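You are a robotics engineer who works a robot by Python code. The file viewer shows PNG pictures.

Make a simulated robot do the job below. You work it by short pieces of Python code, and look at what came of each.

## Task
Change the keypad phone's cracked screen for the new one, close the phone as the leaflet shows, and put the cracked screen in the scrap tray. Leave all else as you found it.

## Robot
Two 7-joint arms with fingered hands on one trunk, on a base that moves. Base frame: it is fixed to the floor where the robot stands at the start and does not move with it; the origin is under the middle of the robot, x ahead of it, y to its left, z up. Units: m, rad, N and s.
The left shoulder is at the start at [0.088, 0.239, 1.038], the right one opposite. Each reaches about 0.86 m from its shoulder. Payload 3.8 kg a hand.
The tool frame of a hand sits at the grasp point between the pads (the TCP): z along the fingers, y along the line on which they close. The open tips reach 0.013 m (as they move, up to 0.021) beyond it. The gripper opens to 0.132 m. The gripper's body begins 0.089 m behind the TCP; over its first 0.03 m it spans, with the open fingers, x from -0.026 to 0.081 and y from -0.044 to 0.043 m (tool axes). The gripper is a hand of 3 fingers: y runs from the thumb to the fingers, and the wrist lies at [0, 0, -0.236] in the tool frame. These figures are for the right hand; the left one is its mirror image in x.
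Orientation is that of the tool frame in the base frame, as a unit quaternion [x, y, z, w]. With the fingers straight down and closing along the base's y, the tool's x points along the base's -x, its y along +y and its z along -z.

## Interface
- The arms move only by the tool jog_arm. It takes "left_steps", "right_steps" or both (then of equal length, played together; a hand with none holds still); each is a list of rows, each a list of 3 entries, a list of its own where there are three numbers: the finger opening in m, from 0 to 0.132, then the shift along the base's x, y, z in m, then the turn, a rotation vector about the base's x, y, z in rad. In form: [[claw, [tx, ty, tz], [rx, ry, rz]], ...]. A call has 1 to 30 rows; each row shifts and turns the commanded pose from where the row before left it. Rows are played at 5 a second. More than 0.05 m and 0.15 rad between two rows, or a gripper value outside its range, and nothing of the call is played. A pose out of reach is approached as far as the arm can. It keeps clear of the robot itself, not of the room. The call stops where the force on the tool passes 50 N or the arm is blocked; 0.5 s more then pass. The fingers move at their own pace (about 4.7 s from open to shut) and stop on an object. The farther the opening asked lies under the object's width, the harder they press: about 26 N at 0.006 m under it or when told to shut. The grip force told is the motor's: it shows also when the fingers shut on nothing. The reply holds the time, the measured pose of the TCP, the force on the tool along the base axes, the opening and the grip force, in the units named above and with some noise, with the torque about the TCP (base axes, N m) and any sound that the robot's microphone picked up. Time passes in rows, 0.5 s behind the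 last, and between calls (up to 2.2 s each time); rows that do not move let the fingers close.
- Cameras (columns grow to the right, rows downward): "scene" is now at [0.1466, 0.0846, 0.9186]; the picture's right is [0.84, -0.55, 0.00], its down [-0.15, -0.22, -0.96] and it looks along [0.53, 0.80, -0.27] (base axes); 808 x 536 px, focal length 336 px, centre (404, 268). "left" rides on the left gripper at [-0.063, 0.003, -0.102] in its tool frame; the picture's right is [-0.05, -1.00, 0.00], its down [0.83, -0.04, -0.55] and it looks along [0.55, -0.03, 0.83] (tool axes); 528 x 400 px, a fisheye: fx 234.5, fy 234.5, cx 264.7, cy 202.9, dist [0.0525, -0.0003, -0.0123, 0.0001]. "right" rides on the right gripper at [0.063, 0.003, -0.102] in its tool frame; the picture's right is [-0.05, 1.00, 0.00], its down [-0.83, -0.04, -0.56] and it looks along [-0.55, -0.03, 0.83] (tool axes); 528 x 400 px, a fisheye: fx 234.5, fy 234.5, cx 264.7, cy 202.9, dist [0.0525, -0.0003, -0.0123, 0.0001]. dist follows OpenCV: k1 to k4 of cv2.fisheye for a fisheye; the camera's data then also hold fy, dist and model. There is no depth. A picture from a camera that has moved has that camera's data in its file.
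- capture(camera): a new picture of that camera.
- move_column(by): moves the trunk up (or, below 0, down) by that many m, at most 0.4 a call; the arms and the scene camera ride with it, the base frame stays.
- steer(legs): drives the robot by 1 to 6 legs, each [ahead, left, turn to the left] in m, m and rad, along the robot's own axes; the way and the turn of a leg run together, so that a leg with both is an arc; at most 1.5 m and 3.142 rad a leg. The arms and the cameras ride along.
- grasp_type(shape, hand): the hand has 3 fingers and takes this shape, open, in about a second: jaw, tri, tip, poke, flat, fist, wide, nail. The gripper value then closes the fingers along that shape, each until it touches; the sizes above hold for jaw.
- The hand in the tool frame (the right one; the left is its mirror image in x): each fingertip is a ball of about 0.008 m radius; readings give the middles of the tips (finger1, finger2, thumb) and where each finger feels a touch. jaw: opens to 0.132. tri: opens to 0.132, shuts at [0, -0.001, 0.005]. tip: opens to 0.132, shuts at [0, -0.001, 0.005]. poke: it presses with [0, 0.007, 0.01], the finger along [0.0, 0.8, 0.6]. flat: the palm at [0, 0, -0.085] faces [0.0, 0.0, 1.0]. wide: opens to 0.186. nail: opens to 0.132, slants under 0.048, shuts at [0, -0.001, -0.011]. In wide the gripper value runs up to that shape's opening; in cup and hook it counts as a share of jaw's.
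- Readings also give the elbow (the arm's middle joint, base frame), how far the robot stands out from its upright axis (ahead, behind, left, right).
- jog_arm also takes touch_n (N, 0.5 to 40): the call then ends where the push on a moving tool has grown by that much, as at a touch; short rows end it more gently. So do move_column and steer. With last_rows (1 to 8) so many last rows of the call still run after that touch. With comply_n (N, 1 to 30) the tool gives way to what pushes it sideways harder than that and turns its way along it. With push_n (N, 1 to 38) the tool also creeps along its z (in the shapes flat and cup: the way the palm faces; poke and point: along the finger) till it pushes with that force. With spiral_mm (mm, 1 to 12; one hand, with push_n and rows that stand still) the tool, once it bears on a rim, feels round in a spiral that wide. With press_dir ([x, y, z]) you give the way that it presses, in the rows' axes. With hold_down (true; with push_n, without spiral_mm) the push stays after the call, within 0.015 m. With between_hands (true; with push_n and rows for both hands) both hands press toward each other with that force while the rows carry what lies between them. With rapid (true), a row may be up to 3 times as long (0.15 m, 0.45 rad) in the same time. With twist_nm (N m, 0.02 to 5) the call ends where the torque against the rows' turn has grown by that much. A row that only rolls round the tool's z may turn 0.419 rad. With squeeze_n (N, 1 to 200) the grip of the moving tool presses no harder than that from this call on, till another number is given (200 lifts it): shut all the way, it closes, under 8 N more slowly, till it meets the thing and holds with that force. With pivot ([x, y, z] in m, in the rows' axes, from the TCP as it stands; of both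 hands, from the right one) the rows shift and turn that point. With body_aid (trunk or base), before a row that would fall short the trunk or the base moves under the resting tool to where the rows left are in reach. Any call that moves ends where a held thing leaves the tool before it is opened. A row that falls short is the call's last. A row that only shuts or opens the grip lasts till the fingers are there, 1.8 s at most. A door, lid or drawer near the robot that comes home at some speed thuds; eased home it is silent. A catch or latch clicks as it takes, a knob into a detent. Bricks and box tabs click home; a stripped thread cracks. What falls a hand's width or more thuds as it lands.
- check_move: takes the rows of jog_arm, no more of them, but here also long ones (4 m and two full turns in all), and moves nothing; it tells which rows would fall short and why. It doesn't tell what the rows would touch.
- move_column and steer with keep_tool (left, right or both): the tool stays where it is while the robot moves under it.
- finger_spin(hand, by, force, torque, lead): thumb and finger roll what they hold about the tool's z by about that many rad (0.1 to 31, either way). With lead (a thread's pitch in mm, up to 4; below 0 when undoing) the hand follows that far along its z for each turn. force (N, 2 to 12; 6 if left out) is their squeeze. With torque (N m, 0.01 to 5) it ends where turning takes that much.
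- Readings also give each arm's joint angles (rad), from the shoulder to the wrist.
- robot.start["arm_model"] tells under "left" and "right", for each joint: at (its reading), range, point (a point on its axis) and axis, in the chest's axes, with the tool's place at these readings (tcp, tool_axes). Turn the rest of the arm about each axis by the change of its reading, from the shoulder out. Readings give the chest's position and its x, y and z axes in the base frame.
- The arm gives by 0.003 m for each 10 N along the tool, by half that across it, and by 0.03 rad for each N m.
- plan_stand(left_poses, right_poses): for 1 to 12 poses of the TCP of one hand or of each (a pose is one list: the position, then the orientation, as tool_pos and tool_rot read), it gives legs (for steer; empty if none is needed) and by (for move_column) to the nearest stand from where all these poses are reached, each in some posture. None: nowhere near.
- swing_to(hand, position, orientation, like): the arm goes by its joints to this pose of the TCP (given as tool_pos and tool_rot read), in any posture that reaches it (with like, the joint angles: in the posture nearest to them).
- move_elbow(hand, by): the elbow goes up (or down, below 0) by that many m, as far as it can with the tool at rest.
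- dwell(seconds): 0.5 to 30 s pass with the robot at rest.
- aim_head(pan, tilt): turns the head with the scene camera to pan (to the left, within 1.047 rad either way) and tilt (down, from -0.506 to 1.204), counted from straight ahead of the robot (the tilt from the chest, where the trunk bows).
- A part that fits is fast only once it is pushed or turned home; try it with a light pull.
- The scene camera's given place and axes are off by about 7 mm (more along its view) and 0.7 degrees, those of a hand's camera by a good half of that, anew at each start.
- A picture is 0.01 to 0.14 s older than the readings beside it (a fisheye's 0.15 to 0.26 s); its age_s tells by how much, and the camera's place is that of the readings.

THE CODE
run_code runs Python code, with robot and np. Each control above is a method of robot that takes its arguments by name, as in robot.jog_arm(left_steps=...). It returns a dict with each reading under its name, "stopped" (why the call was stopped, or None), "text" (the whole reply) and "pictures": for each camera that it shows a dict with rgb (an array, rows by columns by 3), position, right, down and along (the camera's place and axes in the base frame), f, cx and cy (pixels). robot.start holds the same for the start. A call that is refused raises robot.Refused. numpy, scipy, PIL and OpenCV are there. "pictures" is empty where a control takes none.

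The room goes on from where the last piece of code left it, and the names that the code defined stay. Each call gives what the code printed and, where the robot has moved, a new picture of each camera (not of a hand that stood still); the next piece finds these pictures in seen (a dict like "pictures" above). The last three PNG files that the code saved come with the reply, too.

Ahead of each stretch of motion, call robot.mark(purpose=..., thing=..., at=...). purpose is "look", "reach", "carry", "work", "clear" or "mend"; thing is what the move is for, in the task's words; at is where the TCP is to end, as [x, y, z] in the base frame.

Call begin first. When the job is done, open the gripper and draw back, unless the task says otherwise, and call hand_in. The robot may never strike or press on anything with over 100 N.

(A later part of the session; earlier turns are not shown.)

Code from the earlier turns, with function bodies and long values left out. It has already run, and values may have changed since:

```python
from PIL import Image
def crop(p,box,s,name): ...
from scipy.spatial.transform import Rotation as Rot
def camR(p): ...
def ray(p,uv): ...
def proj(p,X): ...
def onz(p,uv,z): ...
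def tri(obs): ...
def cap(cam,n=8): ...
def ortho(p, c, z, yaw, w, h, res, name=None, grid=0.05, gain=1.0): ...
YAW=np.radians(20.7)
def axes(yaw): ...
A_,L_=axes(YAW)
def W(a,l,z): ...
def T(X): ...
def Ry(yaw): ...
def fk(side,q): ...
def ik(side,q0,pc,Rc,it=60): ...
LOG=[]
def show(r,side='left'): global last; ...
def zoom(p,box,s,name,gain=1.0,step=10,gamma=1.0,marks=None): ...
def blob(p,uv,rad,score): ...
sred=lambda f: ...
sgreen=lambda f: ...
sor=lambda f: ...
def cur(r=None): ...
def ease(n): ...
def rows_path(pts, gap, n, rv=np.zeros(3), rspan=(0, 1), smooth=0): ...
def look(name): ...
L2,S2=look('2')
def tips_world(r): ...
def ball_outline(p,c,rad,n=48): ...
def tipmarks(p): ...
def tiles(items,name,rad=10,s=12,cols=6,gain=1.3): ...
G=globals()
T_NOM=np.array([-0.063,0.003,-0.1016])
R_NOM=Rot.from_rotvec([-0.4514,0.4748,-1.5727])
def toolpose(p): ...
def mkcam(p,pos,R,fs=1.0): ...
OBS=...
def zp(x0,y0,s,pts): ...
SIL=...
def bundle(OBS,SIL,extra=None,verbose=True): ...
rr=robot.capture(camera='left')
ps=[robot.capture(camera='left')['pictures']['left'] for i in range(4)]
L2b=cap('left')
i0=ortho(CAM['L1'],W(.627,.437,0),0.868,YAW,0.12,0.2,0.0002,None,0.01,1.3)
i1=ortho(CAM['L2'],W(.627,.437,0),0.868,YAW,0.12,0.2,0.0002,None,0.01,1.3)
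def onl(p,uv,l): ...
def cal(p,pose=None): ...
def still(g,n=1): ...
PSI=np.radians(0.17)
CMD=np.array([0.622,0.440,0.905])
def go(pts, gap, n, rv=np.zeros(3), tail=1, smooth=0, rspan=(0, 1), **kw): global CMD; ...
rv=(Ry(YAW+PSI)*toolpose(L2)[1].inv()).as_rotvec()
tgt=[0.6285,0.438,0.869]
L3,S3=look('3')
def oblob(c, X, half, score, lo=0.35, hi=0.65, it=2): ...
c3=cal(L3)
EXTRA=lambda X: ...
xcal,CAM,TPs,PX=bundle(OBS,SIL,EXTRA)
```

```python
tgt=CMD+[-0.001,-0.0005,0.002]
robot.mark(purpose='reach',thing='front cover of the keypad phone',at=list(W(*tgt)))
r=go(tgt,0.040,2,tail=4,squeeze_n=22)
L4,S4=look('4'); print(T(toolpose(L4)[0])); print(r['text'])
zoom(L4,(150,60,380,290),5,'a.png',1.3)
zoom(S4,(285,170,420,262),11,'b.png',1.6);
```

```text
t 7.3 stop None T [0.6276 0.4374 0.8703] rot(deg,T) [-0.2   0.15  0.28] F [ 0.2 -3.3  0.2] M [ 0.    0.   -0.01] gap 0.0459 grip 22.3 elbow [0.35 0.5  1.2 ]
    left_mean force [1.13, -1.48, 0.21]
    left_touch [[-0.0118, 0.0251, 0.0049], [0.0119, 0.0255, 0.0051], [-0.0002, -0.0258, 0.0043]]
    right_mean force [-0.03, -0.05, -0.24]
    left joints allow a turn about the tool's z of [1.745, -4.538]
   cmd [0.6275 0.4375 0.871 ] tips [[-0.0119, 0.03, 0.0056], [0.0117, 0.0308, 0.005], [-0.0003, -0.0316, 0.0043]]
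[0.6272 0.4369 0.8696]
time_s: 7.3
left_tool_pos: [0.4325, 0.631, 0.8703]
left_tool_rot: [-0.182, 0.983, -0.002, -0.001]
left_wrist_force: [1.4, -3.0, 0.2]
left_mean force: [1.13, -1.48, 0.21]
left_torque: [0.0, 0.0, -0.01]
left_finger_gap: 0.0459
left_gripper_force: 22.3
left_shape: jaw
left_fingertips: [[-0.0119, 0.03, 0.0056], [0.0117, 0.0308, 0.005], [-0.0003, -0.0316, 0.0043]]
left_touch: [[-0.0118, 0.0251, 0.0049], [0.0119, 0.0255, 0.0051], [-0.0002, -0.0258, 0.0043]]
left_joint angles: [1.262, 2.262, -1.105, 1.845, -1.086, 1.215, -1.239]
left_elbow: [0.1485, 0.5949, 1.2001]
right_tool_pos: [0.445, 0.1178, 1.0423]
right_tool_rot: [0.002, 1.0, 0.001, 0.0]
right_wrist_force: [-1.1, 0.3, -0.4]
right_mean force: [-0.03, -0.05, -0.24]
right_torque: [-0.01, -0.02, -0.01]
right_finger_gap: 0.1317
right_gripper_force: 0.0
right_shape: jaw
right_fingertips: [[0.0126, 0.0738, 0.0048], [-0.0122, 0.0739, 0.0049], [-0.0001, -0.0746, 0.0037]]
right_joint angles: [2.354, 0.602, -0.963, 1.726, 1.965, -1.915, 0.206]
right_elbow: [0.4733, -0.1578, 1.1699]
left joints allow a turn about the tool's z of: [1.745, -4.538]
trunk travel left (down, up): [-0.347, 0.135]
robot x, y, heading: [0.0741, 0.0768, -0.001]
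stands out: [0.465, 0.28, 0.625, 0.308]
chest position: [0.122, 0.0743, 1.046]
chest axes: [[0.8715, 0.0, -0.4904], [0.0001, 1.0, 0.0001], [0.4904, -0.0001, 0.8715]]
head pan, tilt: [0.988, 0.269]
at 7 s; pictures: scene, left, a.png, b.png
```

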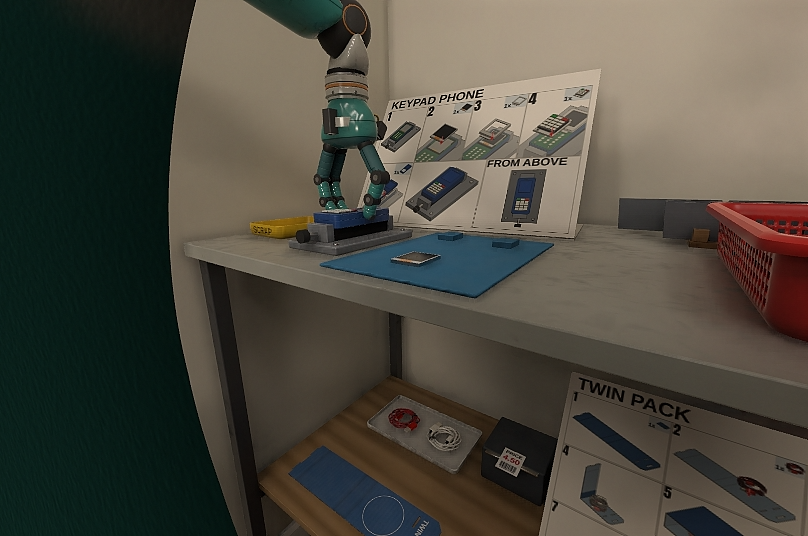

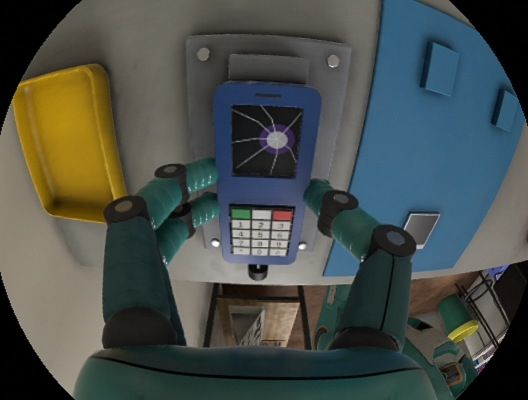

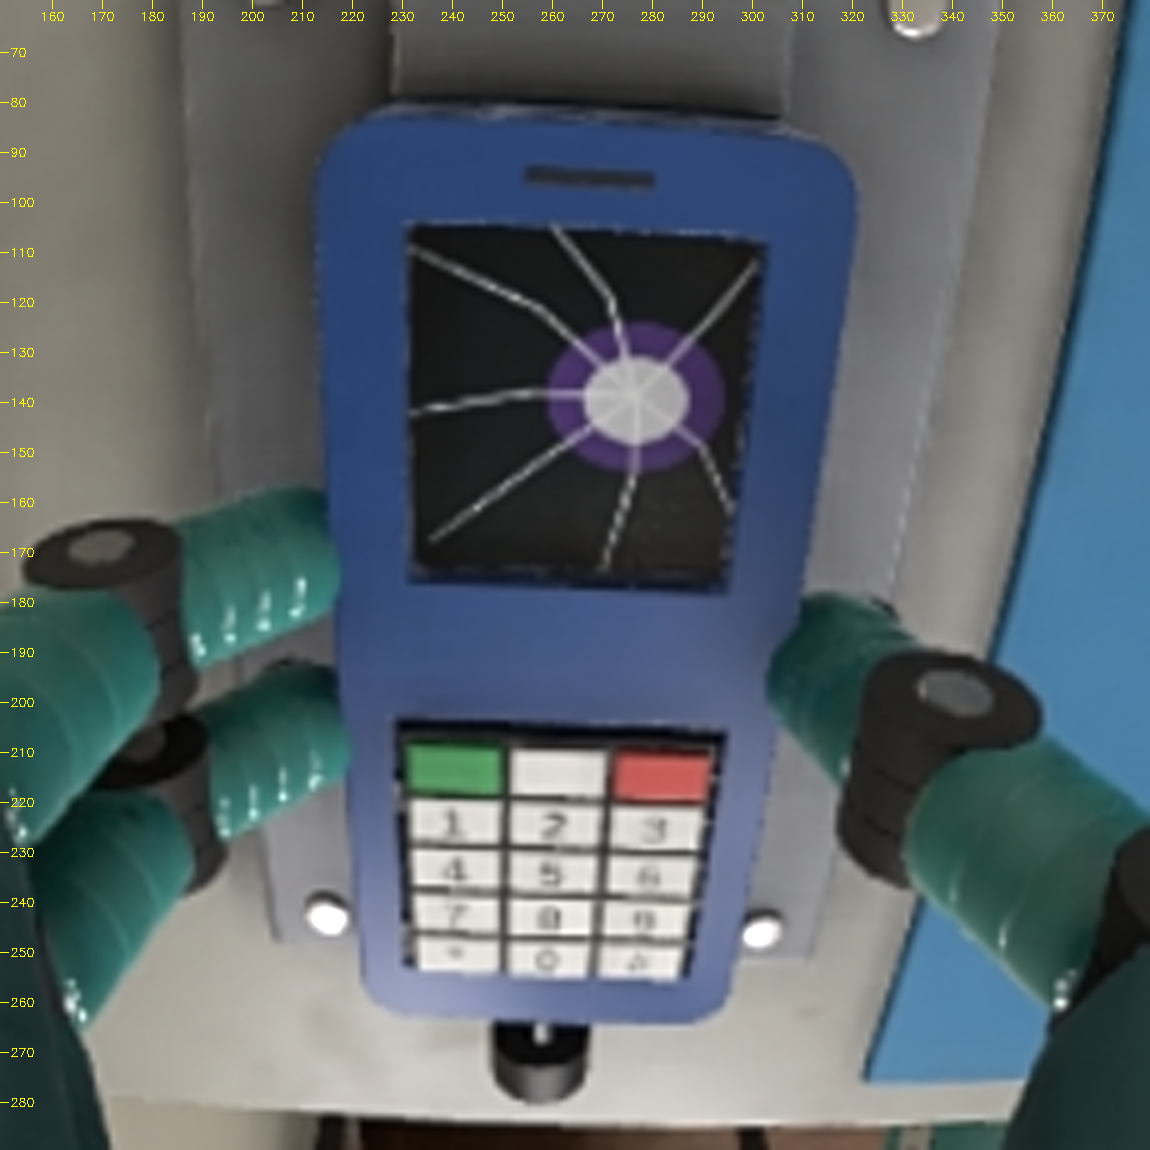

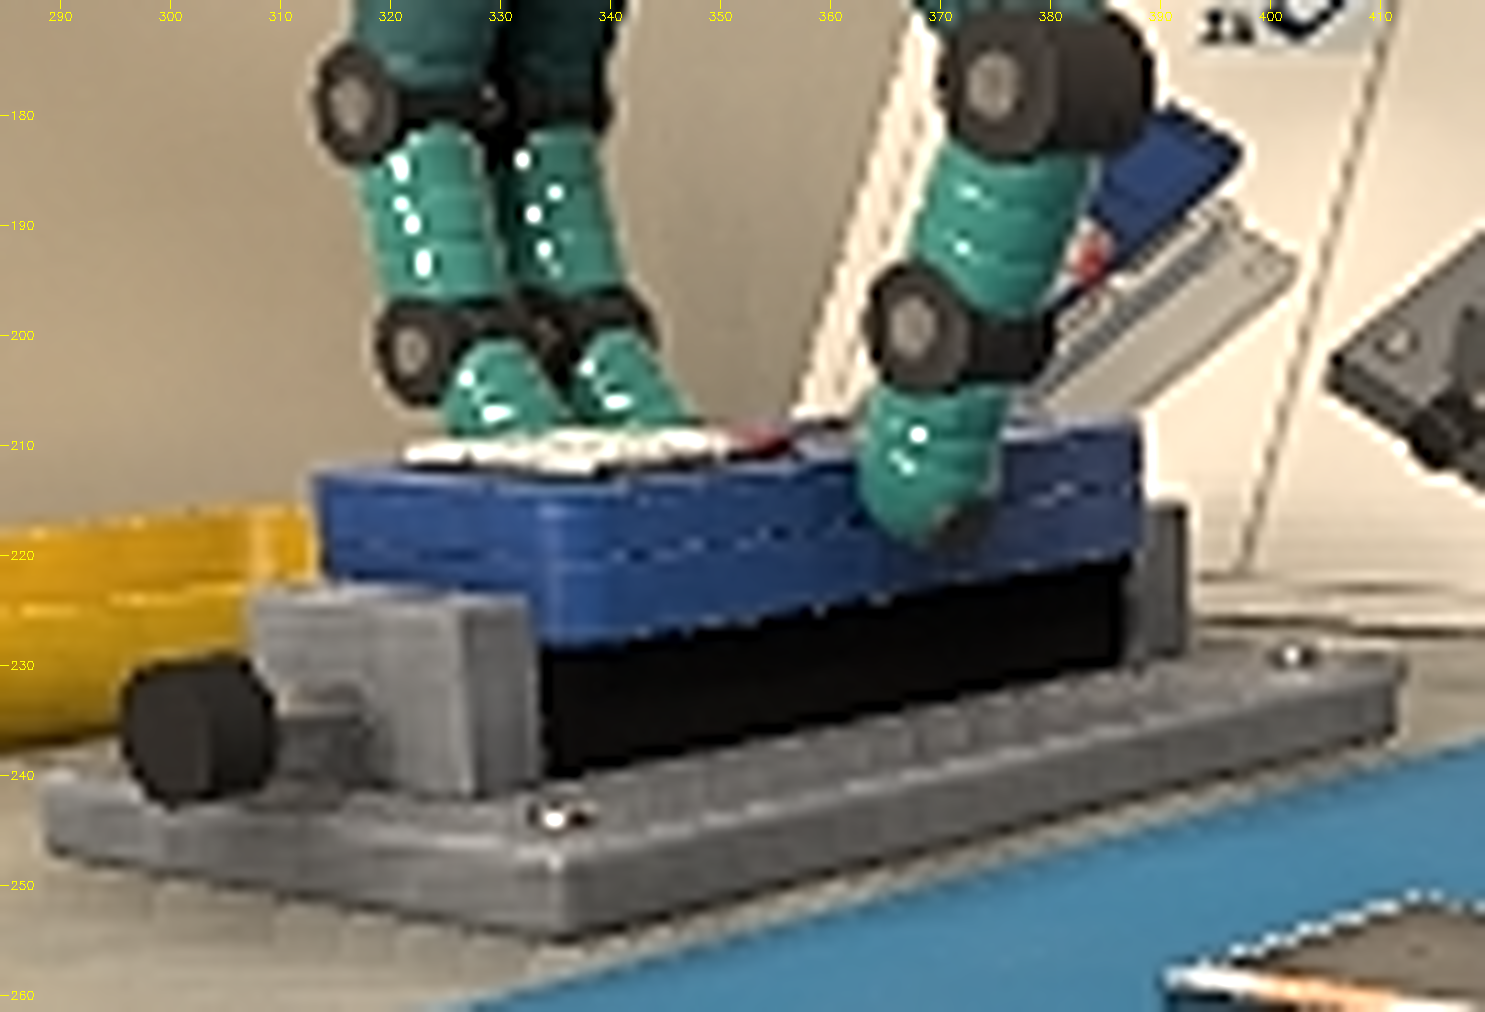

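```python
COVER_CMD=CMD.copy()
tgt=CMD+[0,0,0.008]
robot.mark(purpose='work',thing='front cover of the keypad phone',at=list(W(*tgt)))
r=go(tgt,0.040,7,tail=1)
L5,S5=look('5'); print(T(toolpose(L5)[0]))
zoom(L5,(150,60,380,290),5,'a.png',1.3)
zoom(S5,(285,170,420,262),11,'b.png',1.6);
```

```text
t 9.1 stop None T [0.6274 0.4391 0.878 ] rot(deg,T) [ 0.07 -0.25  0.39] F [ 0.4  0.7 -0.2] M [0.02 0.02 0.03] gap 0.046 grip 21.8 elbow [0.34 0.5  1.2 ]
    left_touch [[-0.011, 0.025, 0.0051], [0.0124, 0.0257, 0.0049], [0.0002, -0.0258, 0.0043]]
    left joints allow a turn about the tool's z of [1.745, -4.538]
    heard pop
   cmd [0.6275 0.4375 0.879 ] tips [[-0.0119, 0.03, 0.0056], [0.0117, 0.0308, 0.005], [-0.0003, -0.0316, 0.0043]]
[0.6271 0.4386 0.8785]
at 9 s; pictures: scene, left, a.png, b.png
```

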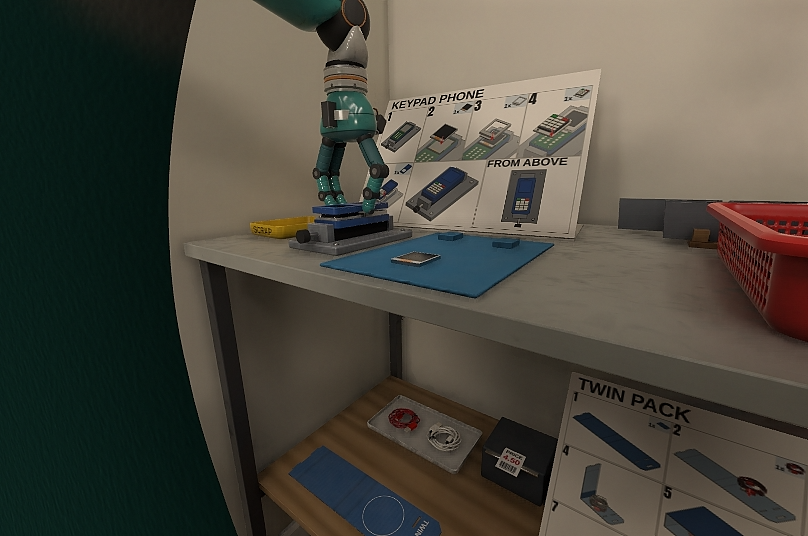

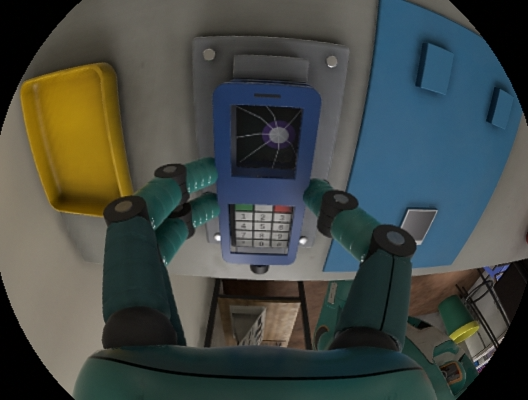

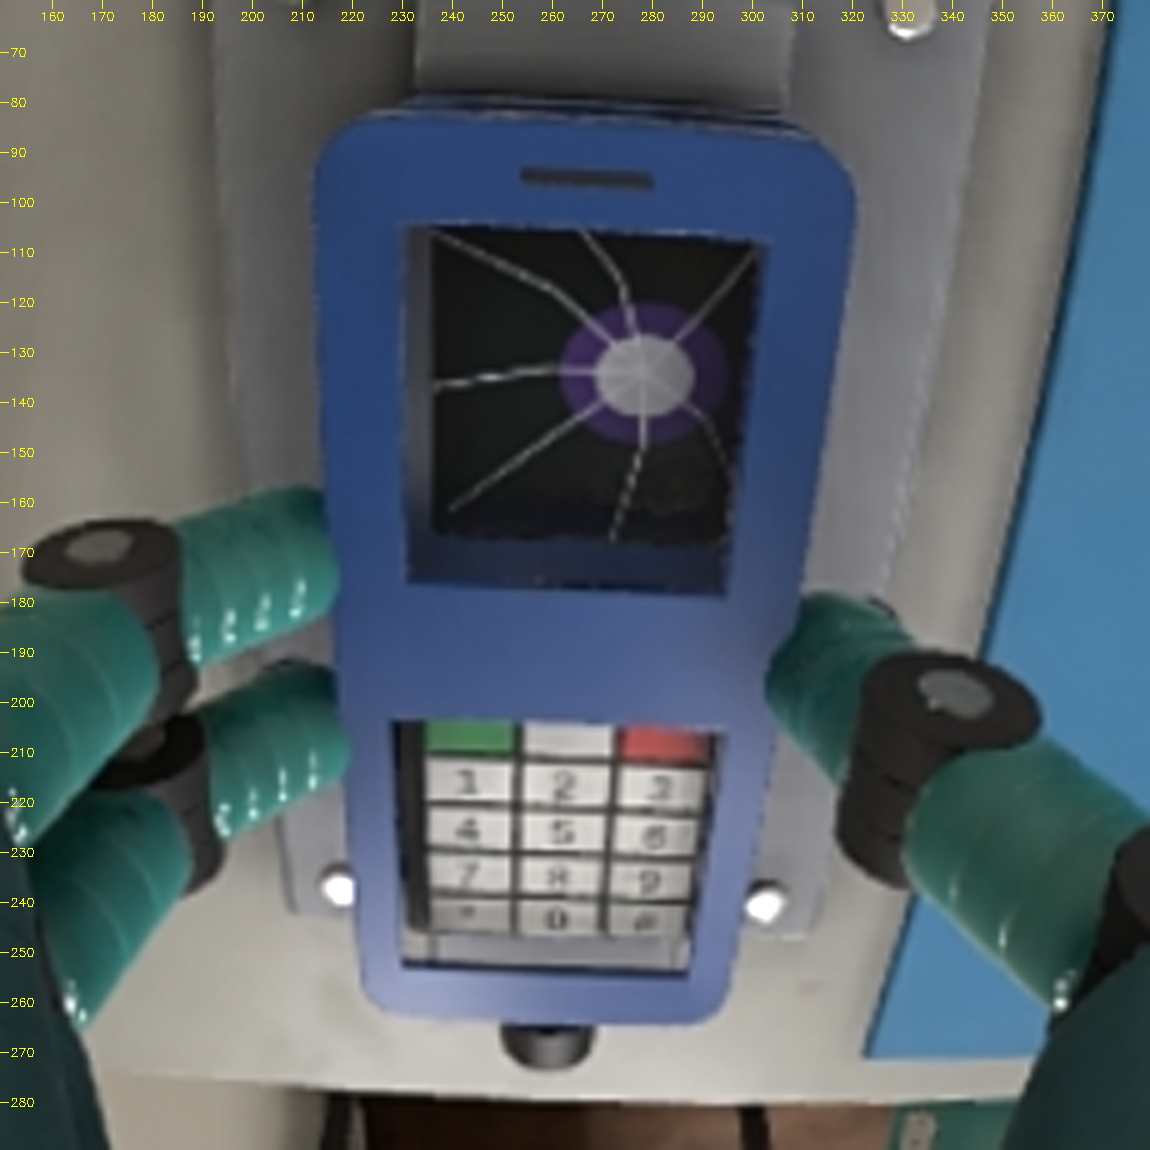

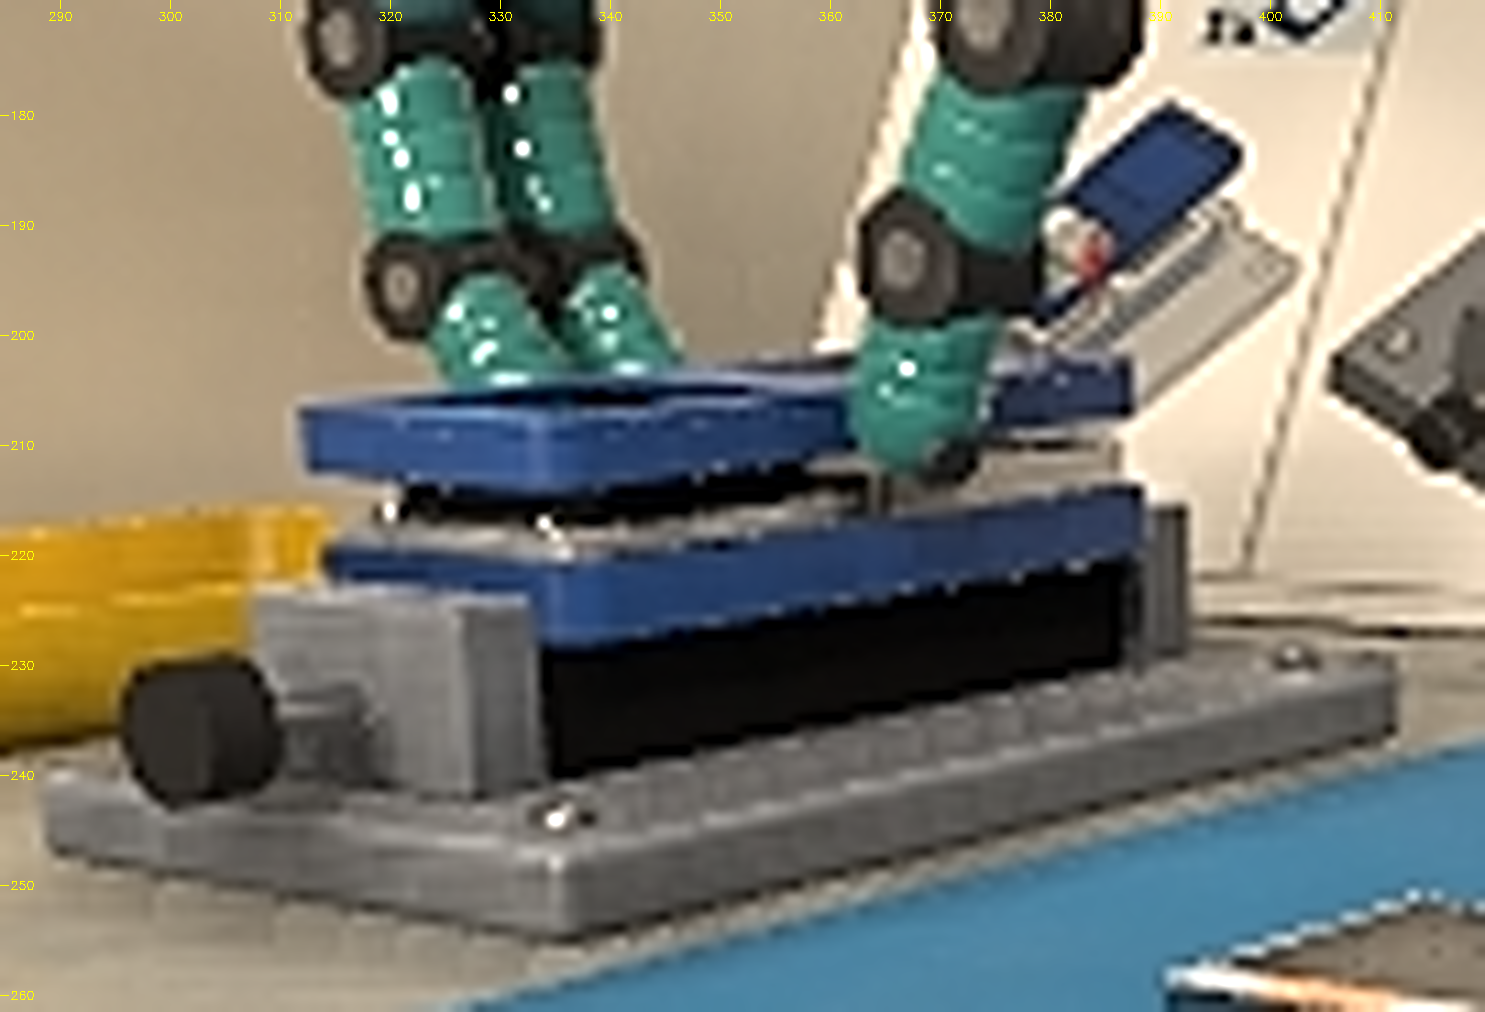

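```python
c5=cal(L5)
i0=ortho(CAM['L2'],W(.63,.27,0),0.8228,YAW,0.22,0.3,0.0003,None,0.02,1.5)
i1=ortho(c5,W(.63,.27,0),0.83,YAW,0.22,0.3,0.0003,None,0.02,1.5)
Image.fromarray(np.hstack([i0,i1])).save('a.png')
zoom(S5,(380,220,530,275),10,'b.png',1.6)
path=np.array([CMD+[0,0,0.025],[0.62,0.21,0.885],[0.62,0.21,0.845]])
print(robot.check_move(left_steps=rows_path(path-CMD,0.04,16,smooth=2))['text'])
```

```text
every row is in reach
left fingertips at the last pose, as now bent (base frame): [[0.506, 0.448, 0.84], [0.483, 0.439, 0.84], [0.516, 0.386, 0.841]]
at 9 s; pictures: scene, a.png, b.png
```

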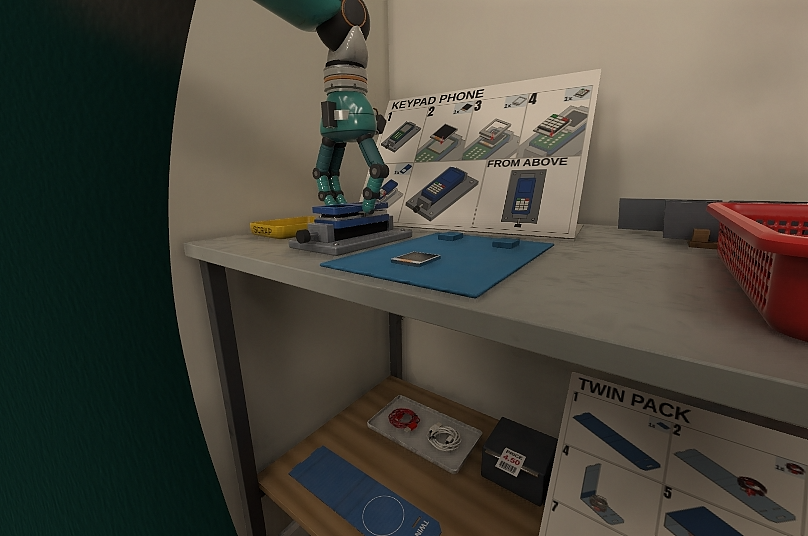

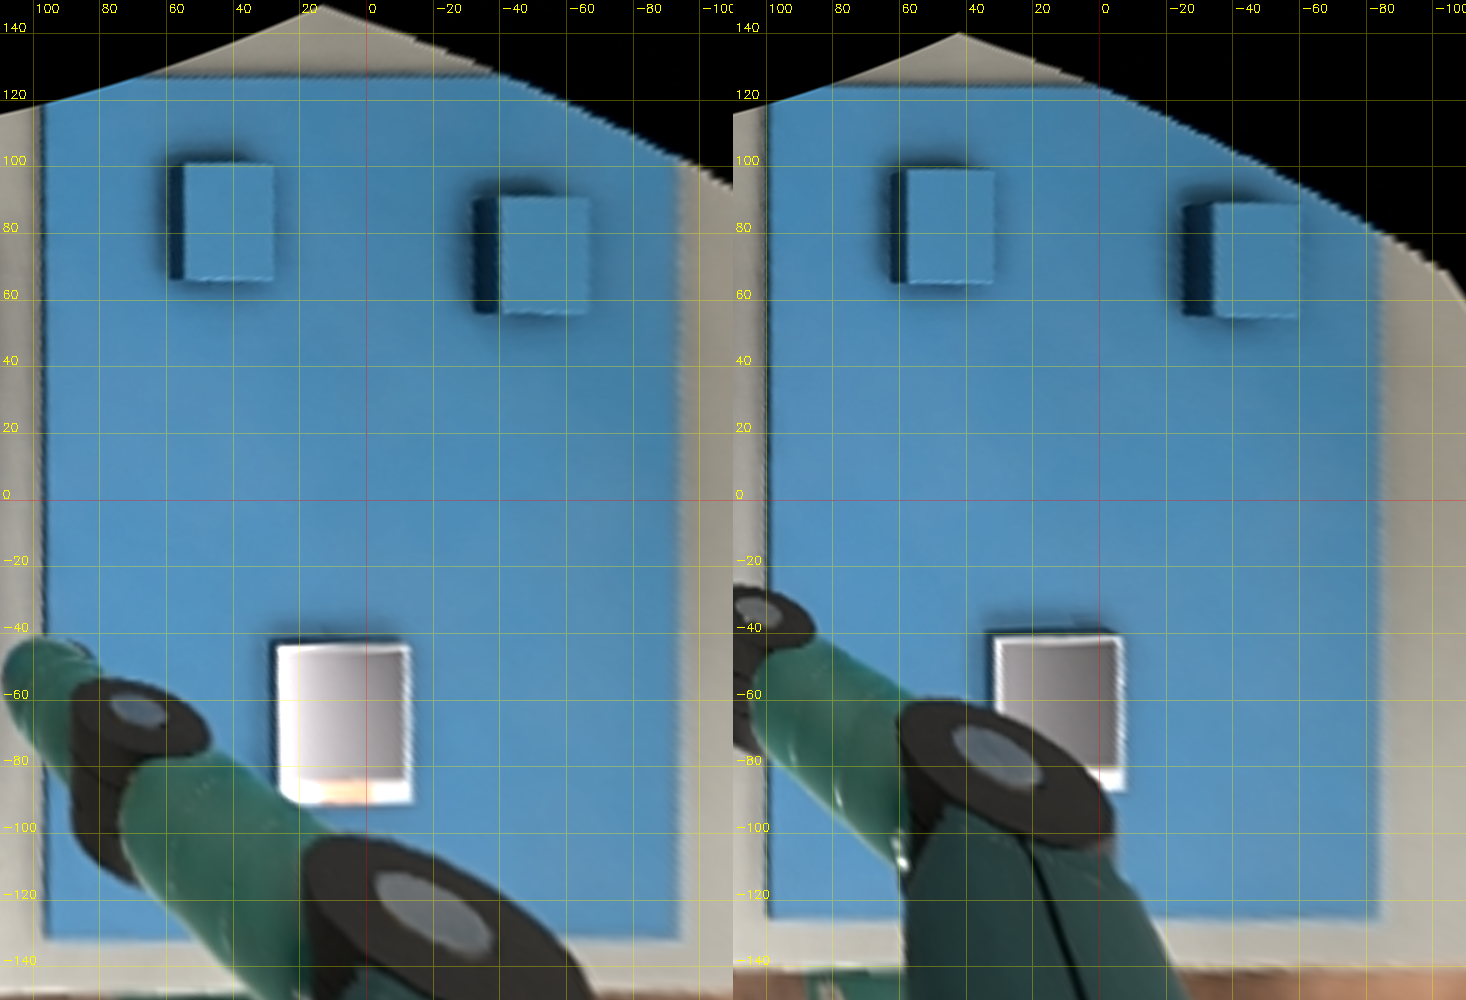

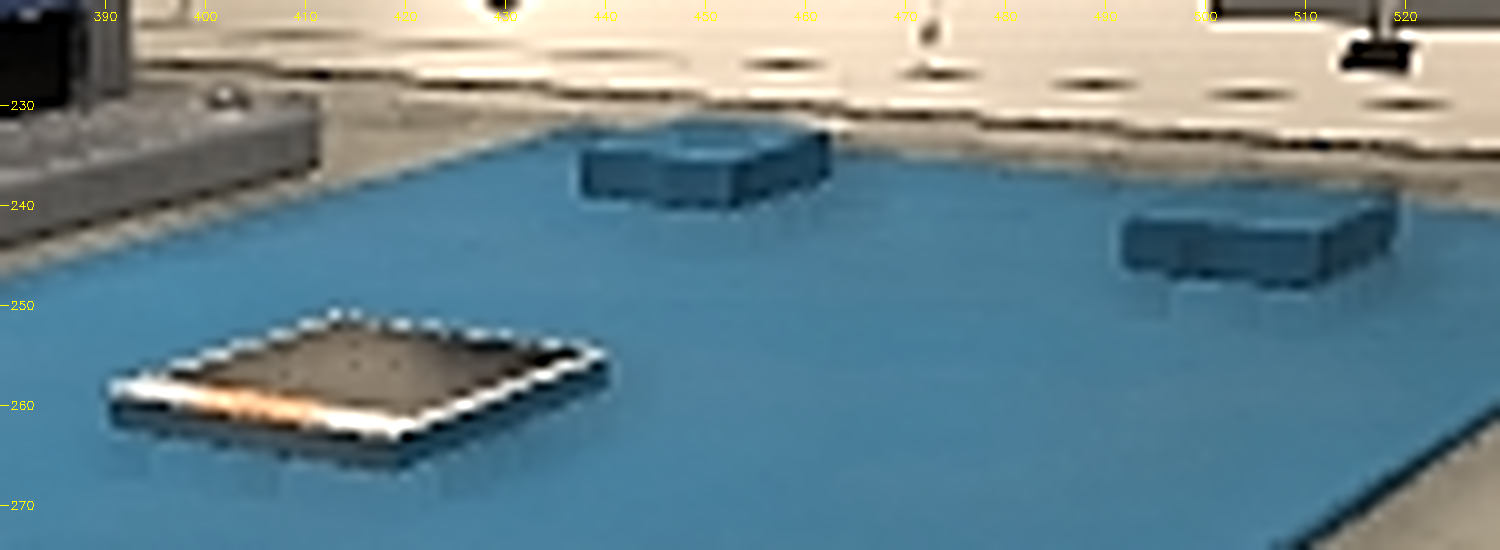

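```python
robot.mark(purpose='carry',thing='front cover of the keypad phone',at=list(W(0.605,0.206,0.836)))
r=go([CMD+[0,0,0.022],[0.618,0.34,0.90],[0.605,0.206,0.872],[0.605,0.206,0.842]],0.040,16,smooth=2,tail=1)
L6,S6=look('6'); print(T(toolpose(L6)[0]))
r=go(CMD+[0,0,-0.008],0.040,6,tail=0,touch_n=2.0)
L7,S7=look('7'); print(T(toolpose(L7)[0]))
zoom(L6,(0,0,400,300),4,'a.png',1.3)
zoom(S7,(400,200,560,290),9,'b.png',1.6);
zoom(S7,(285,190,420,262),11,'c.png',1.6);
```

```text
t 12.6 stop None T [0.6032 0.2064 0.8417] rot(deg,T) [ 0.09 -0.13  0.39] F [-0.6  0.2  0.6] M [-0.01 -0.02 -0.01] gap 0.046 grip 21.5 elbow [0.48 0.48 1.09]
    left_touch [[-0.0106, 0.0247, 0.0053], [0.0124, 0.0249, 0.0044], [0.0, -0.0256, 0.0041]]
    left joints allow a turn about the tool's z of [2.618, -3.316]
   cmd [0.605 0.206 0.842] tips [[-0.0119, 0.03, 0.0056], [0.0117, 0.0308, 0.005], [-0.0003, -0.0316, 0.0043]]
[0.604  0.2072 0.8415]
t 14.1 stop stopped in row 5 (left hand): the force on the tool changed by as much as was asked; the commanded pose now lies on the row's line, as far along as the tool got T [0.6036 0.2069 0.8373] rot(deg,T) [ 0.07 -0.25  0.39] F [0.3 0.3 0.3] M [-0.02 -0.   -0.02] gap 0.046 grip 22.8 elbow [0.48 0.47 1.09]
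    left_touch [[-0.0107, 0.0249, 0.0049], [0.0122, 0.0249, 0.005], [0.0001, -0.0258, 0.004]]
    left joints allow a turn about the tool's z of [2.618, -3.316]
    stopped in row 5 (left hand) the force on the tool changed by as much as was asked; the commanded pose now lies on the row's line, as far along as the tool got
   cmd [0.605 0.206 0.834] tips [[-0.0119, 0.03, 0.0056], [0.0117, 0.0308, 0.005], [-0.0003, -0.0316, 0.0043]]
[0.604  0.2064 0.8374]
at 14 s; pictures: scene, left, a.png, b.png, c.png
```

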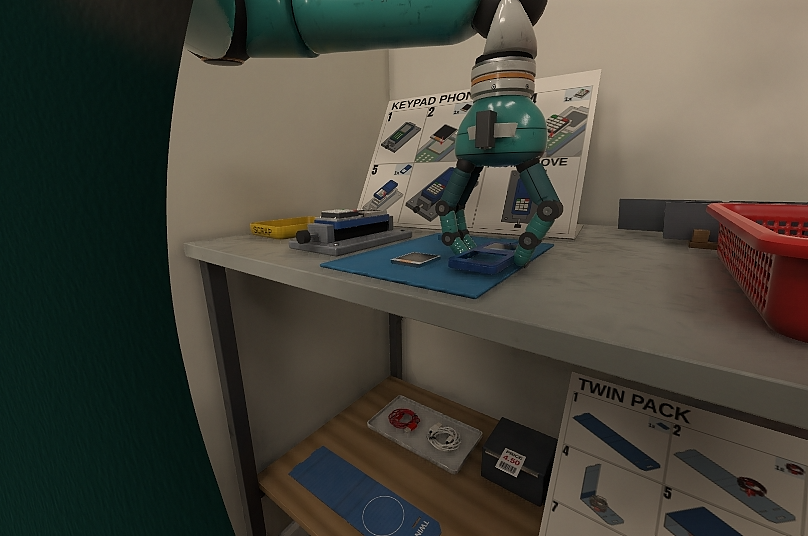

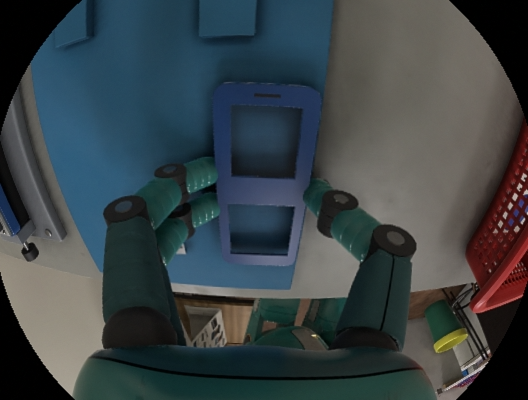

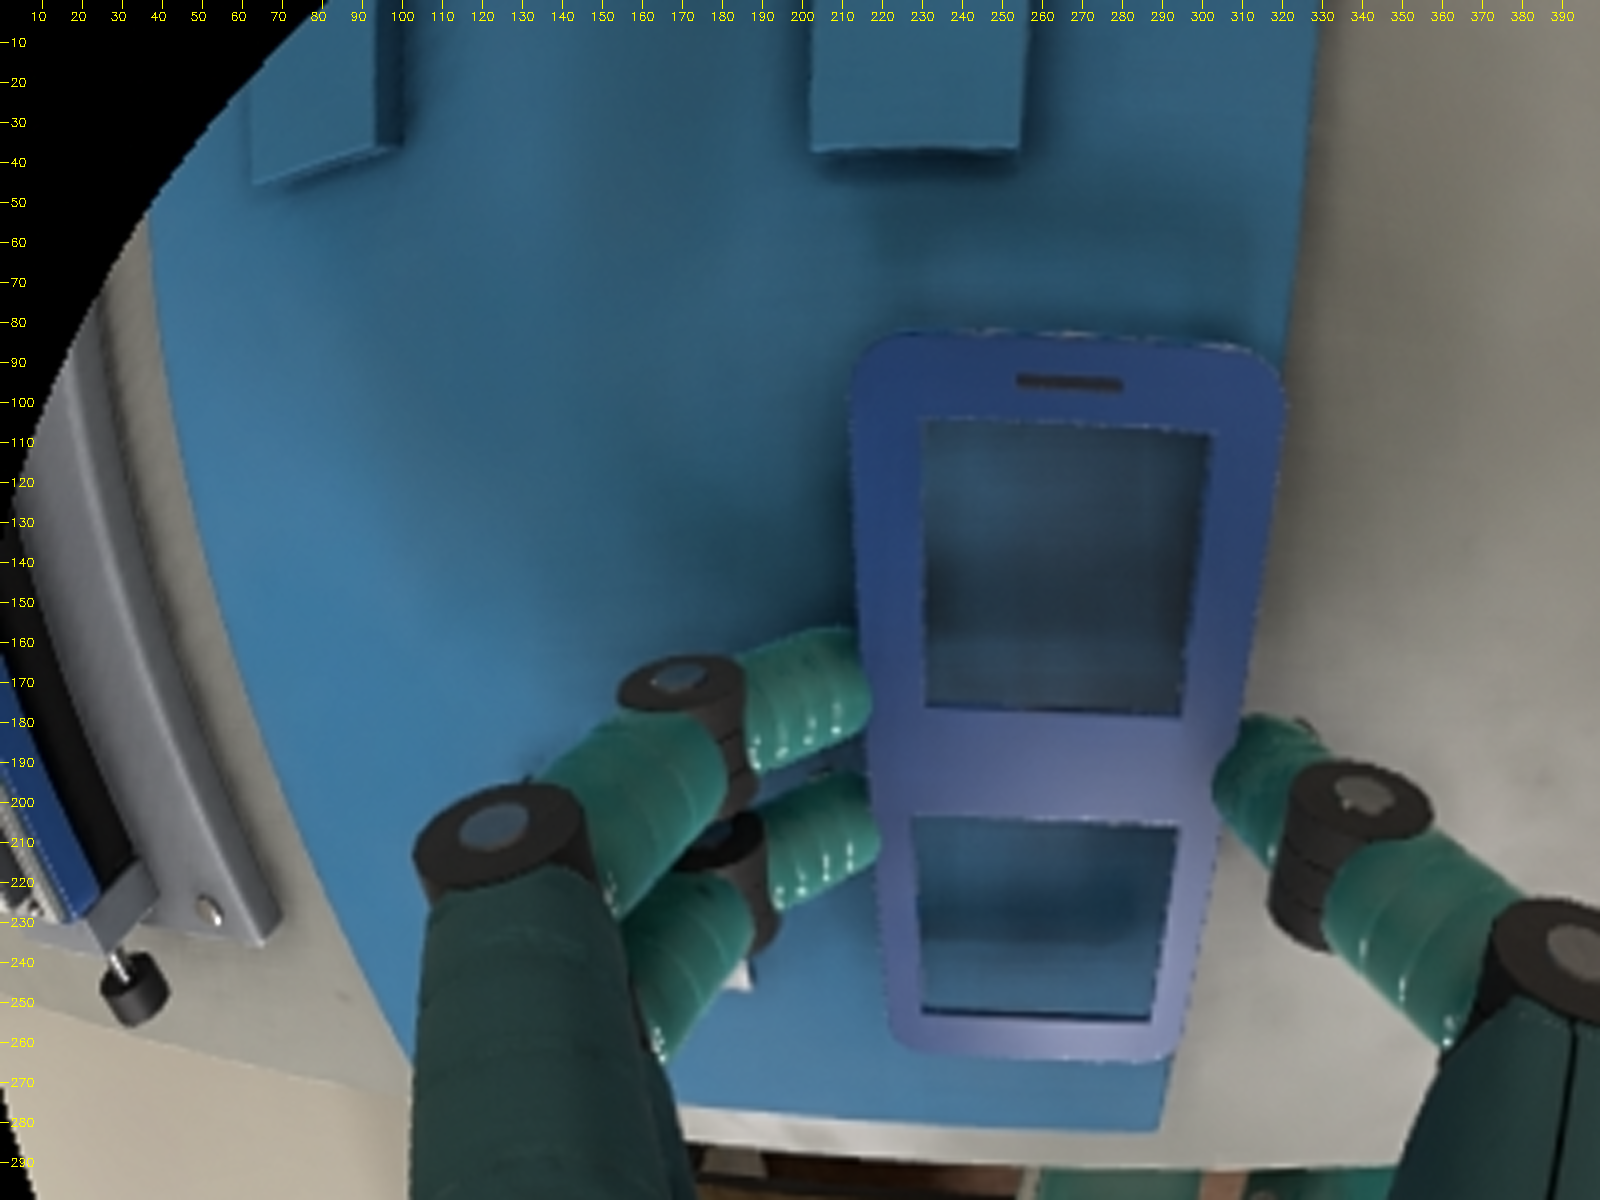

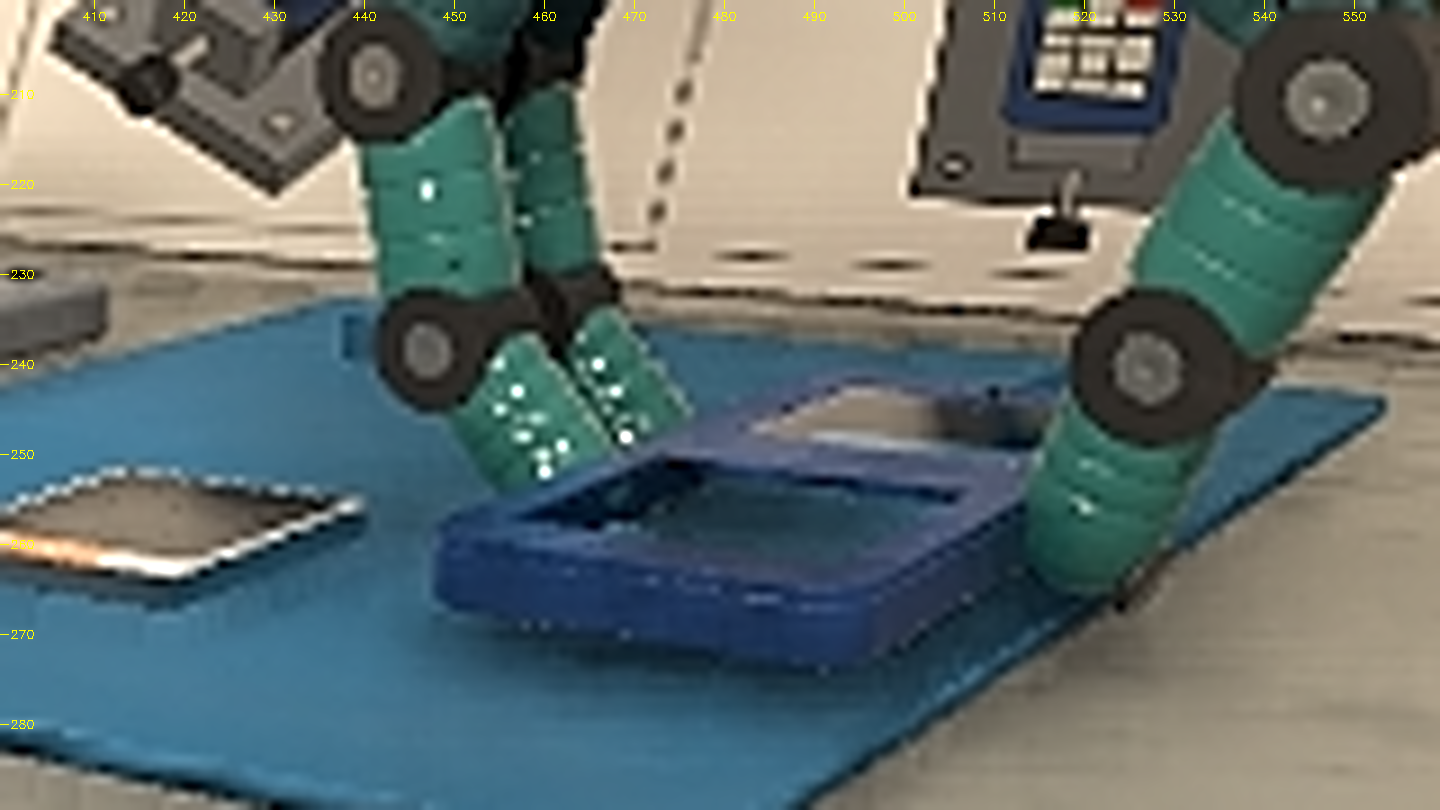

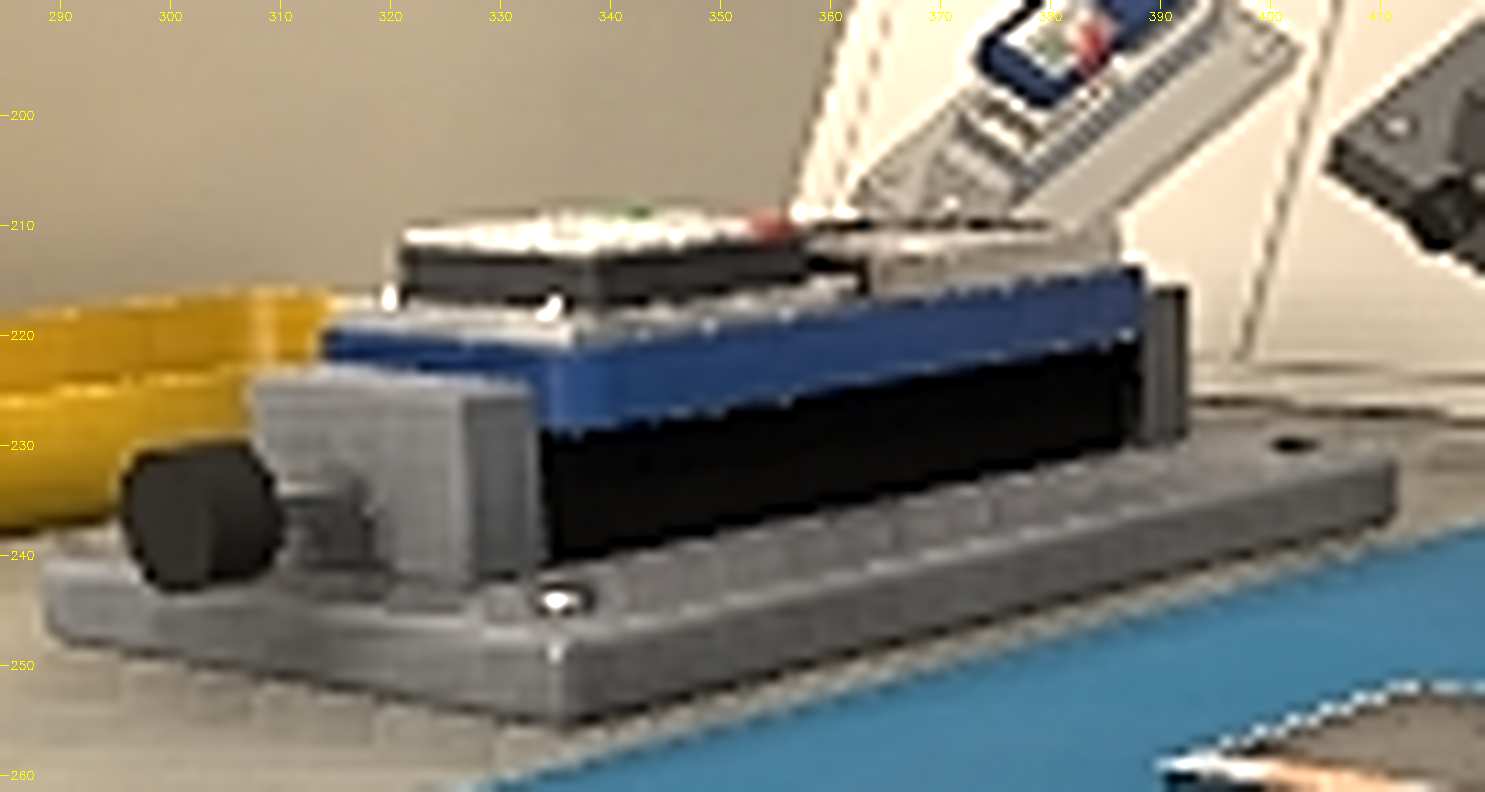

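```python
CMD[2]=0.8374; COVER_MAT=CMD.copy()
robot.mark(purpose='clear',thing='front cover of the keypad phone',at=list(W(*CMD)))
r=robot.jog_arm(left_steps=still(0.052,1)+still(0.058,1)); show(r)
L8,S8=look('8'); print(T(toolpose(L8)[0]))
tgt=[0.600,0.4368,0.897]
robot.mark(purpose='reach',thing='keypad',at=list(W(*tgt)))
r=go([CMD+[0,0,0.03],[0.603,0.30,0.90],tgt],[0.058]*5+[0.05]*8,13,smooth=2,tail=2)
L9,S9=look('9'); print(T(toolpose(L9)[0]))
zoom(L9,(190,10,350,230),6,'a.png',1.3)
zoom(S8,(400,200,560,290),9,'b.png',1.6);
ortho(cal(L9),W(.627,.437,0),0.863,YAW,0.08,0.14,0.0001,'c.png',0.005,1.3);
```

```text
t 15.3 stop None T [0.6036 0.2068 0.8374] rot(deg,T) [ 0.07 -0.25  0.39] F [-0.5 -0.  -0.3] M [ 0.02  0.02 -0.01] gap 0.0567 grip 0.1 elbow [0.48 0.47 1.09]
    left_mean force [0.25, -0.18, 0.45]
    right_mean force [0.18, -0.08, 0.06]
    left joints allow a turn about the tool's z of [2.618, -3.316]
[0.6041 0.2063 0.8375]
t 18.5 stop None T [0.5984 0.4383 0.8973] rot(deg,T) [ 0.07 -0.25  0.39] F [-0.1  0.7  0. ] M [-0.    0.02  0.04] gap 0.0499 grip 0.0 elbow [0.32 0.5  1.22]
    left_mean force [0.17, 0.06, -0.33]
    right_mean force [-0.2, -0.14, 0.12]
    left joints allow a turn about the tool's z of [1.745, -4.538]
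   cmd [0.6    0.4368 0.897 ] tips [[-0.0118, 0.0326, 0.005], [0.0123, 0.0321, 0.0039], [-0.0008, -0.0321, 0.0037]]
[0.5984 0.4383 0.8976]
at 19 s; pictures: scene, left, a.png, b.png, c.png
```

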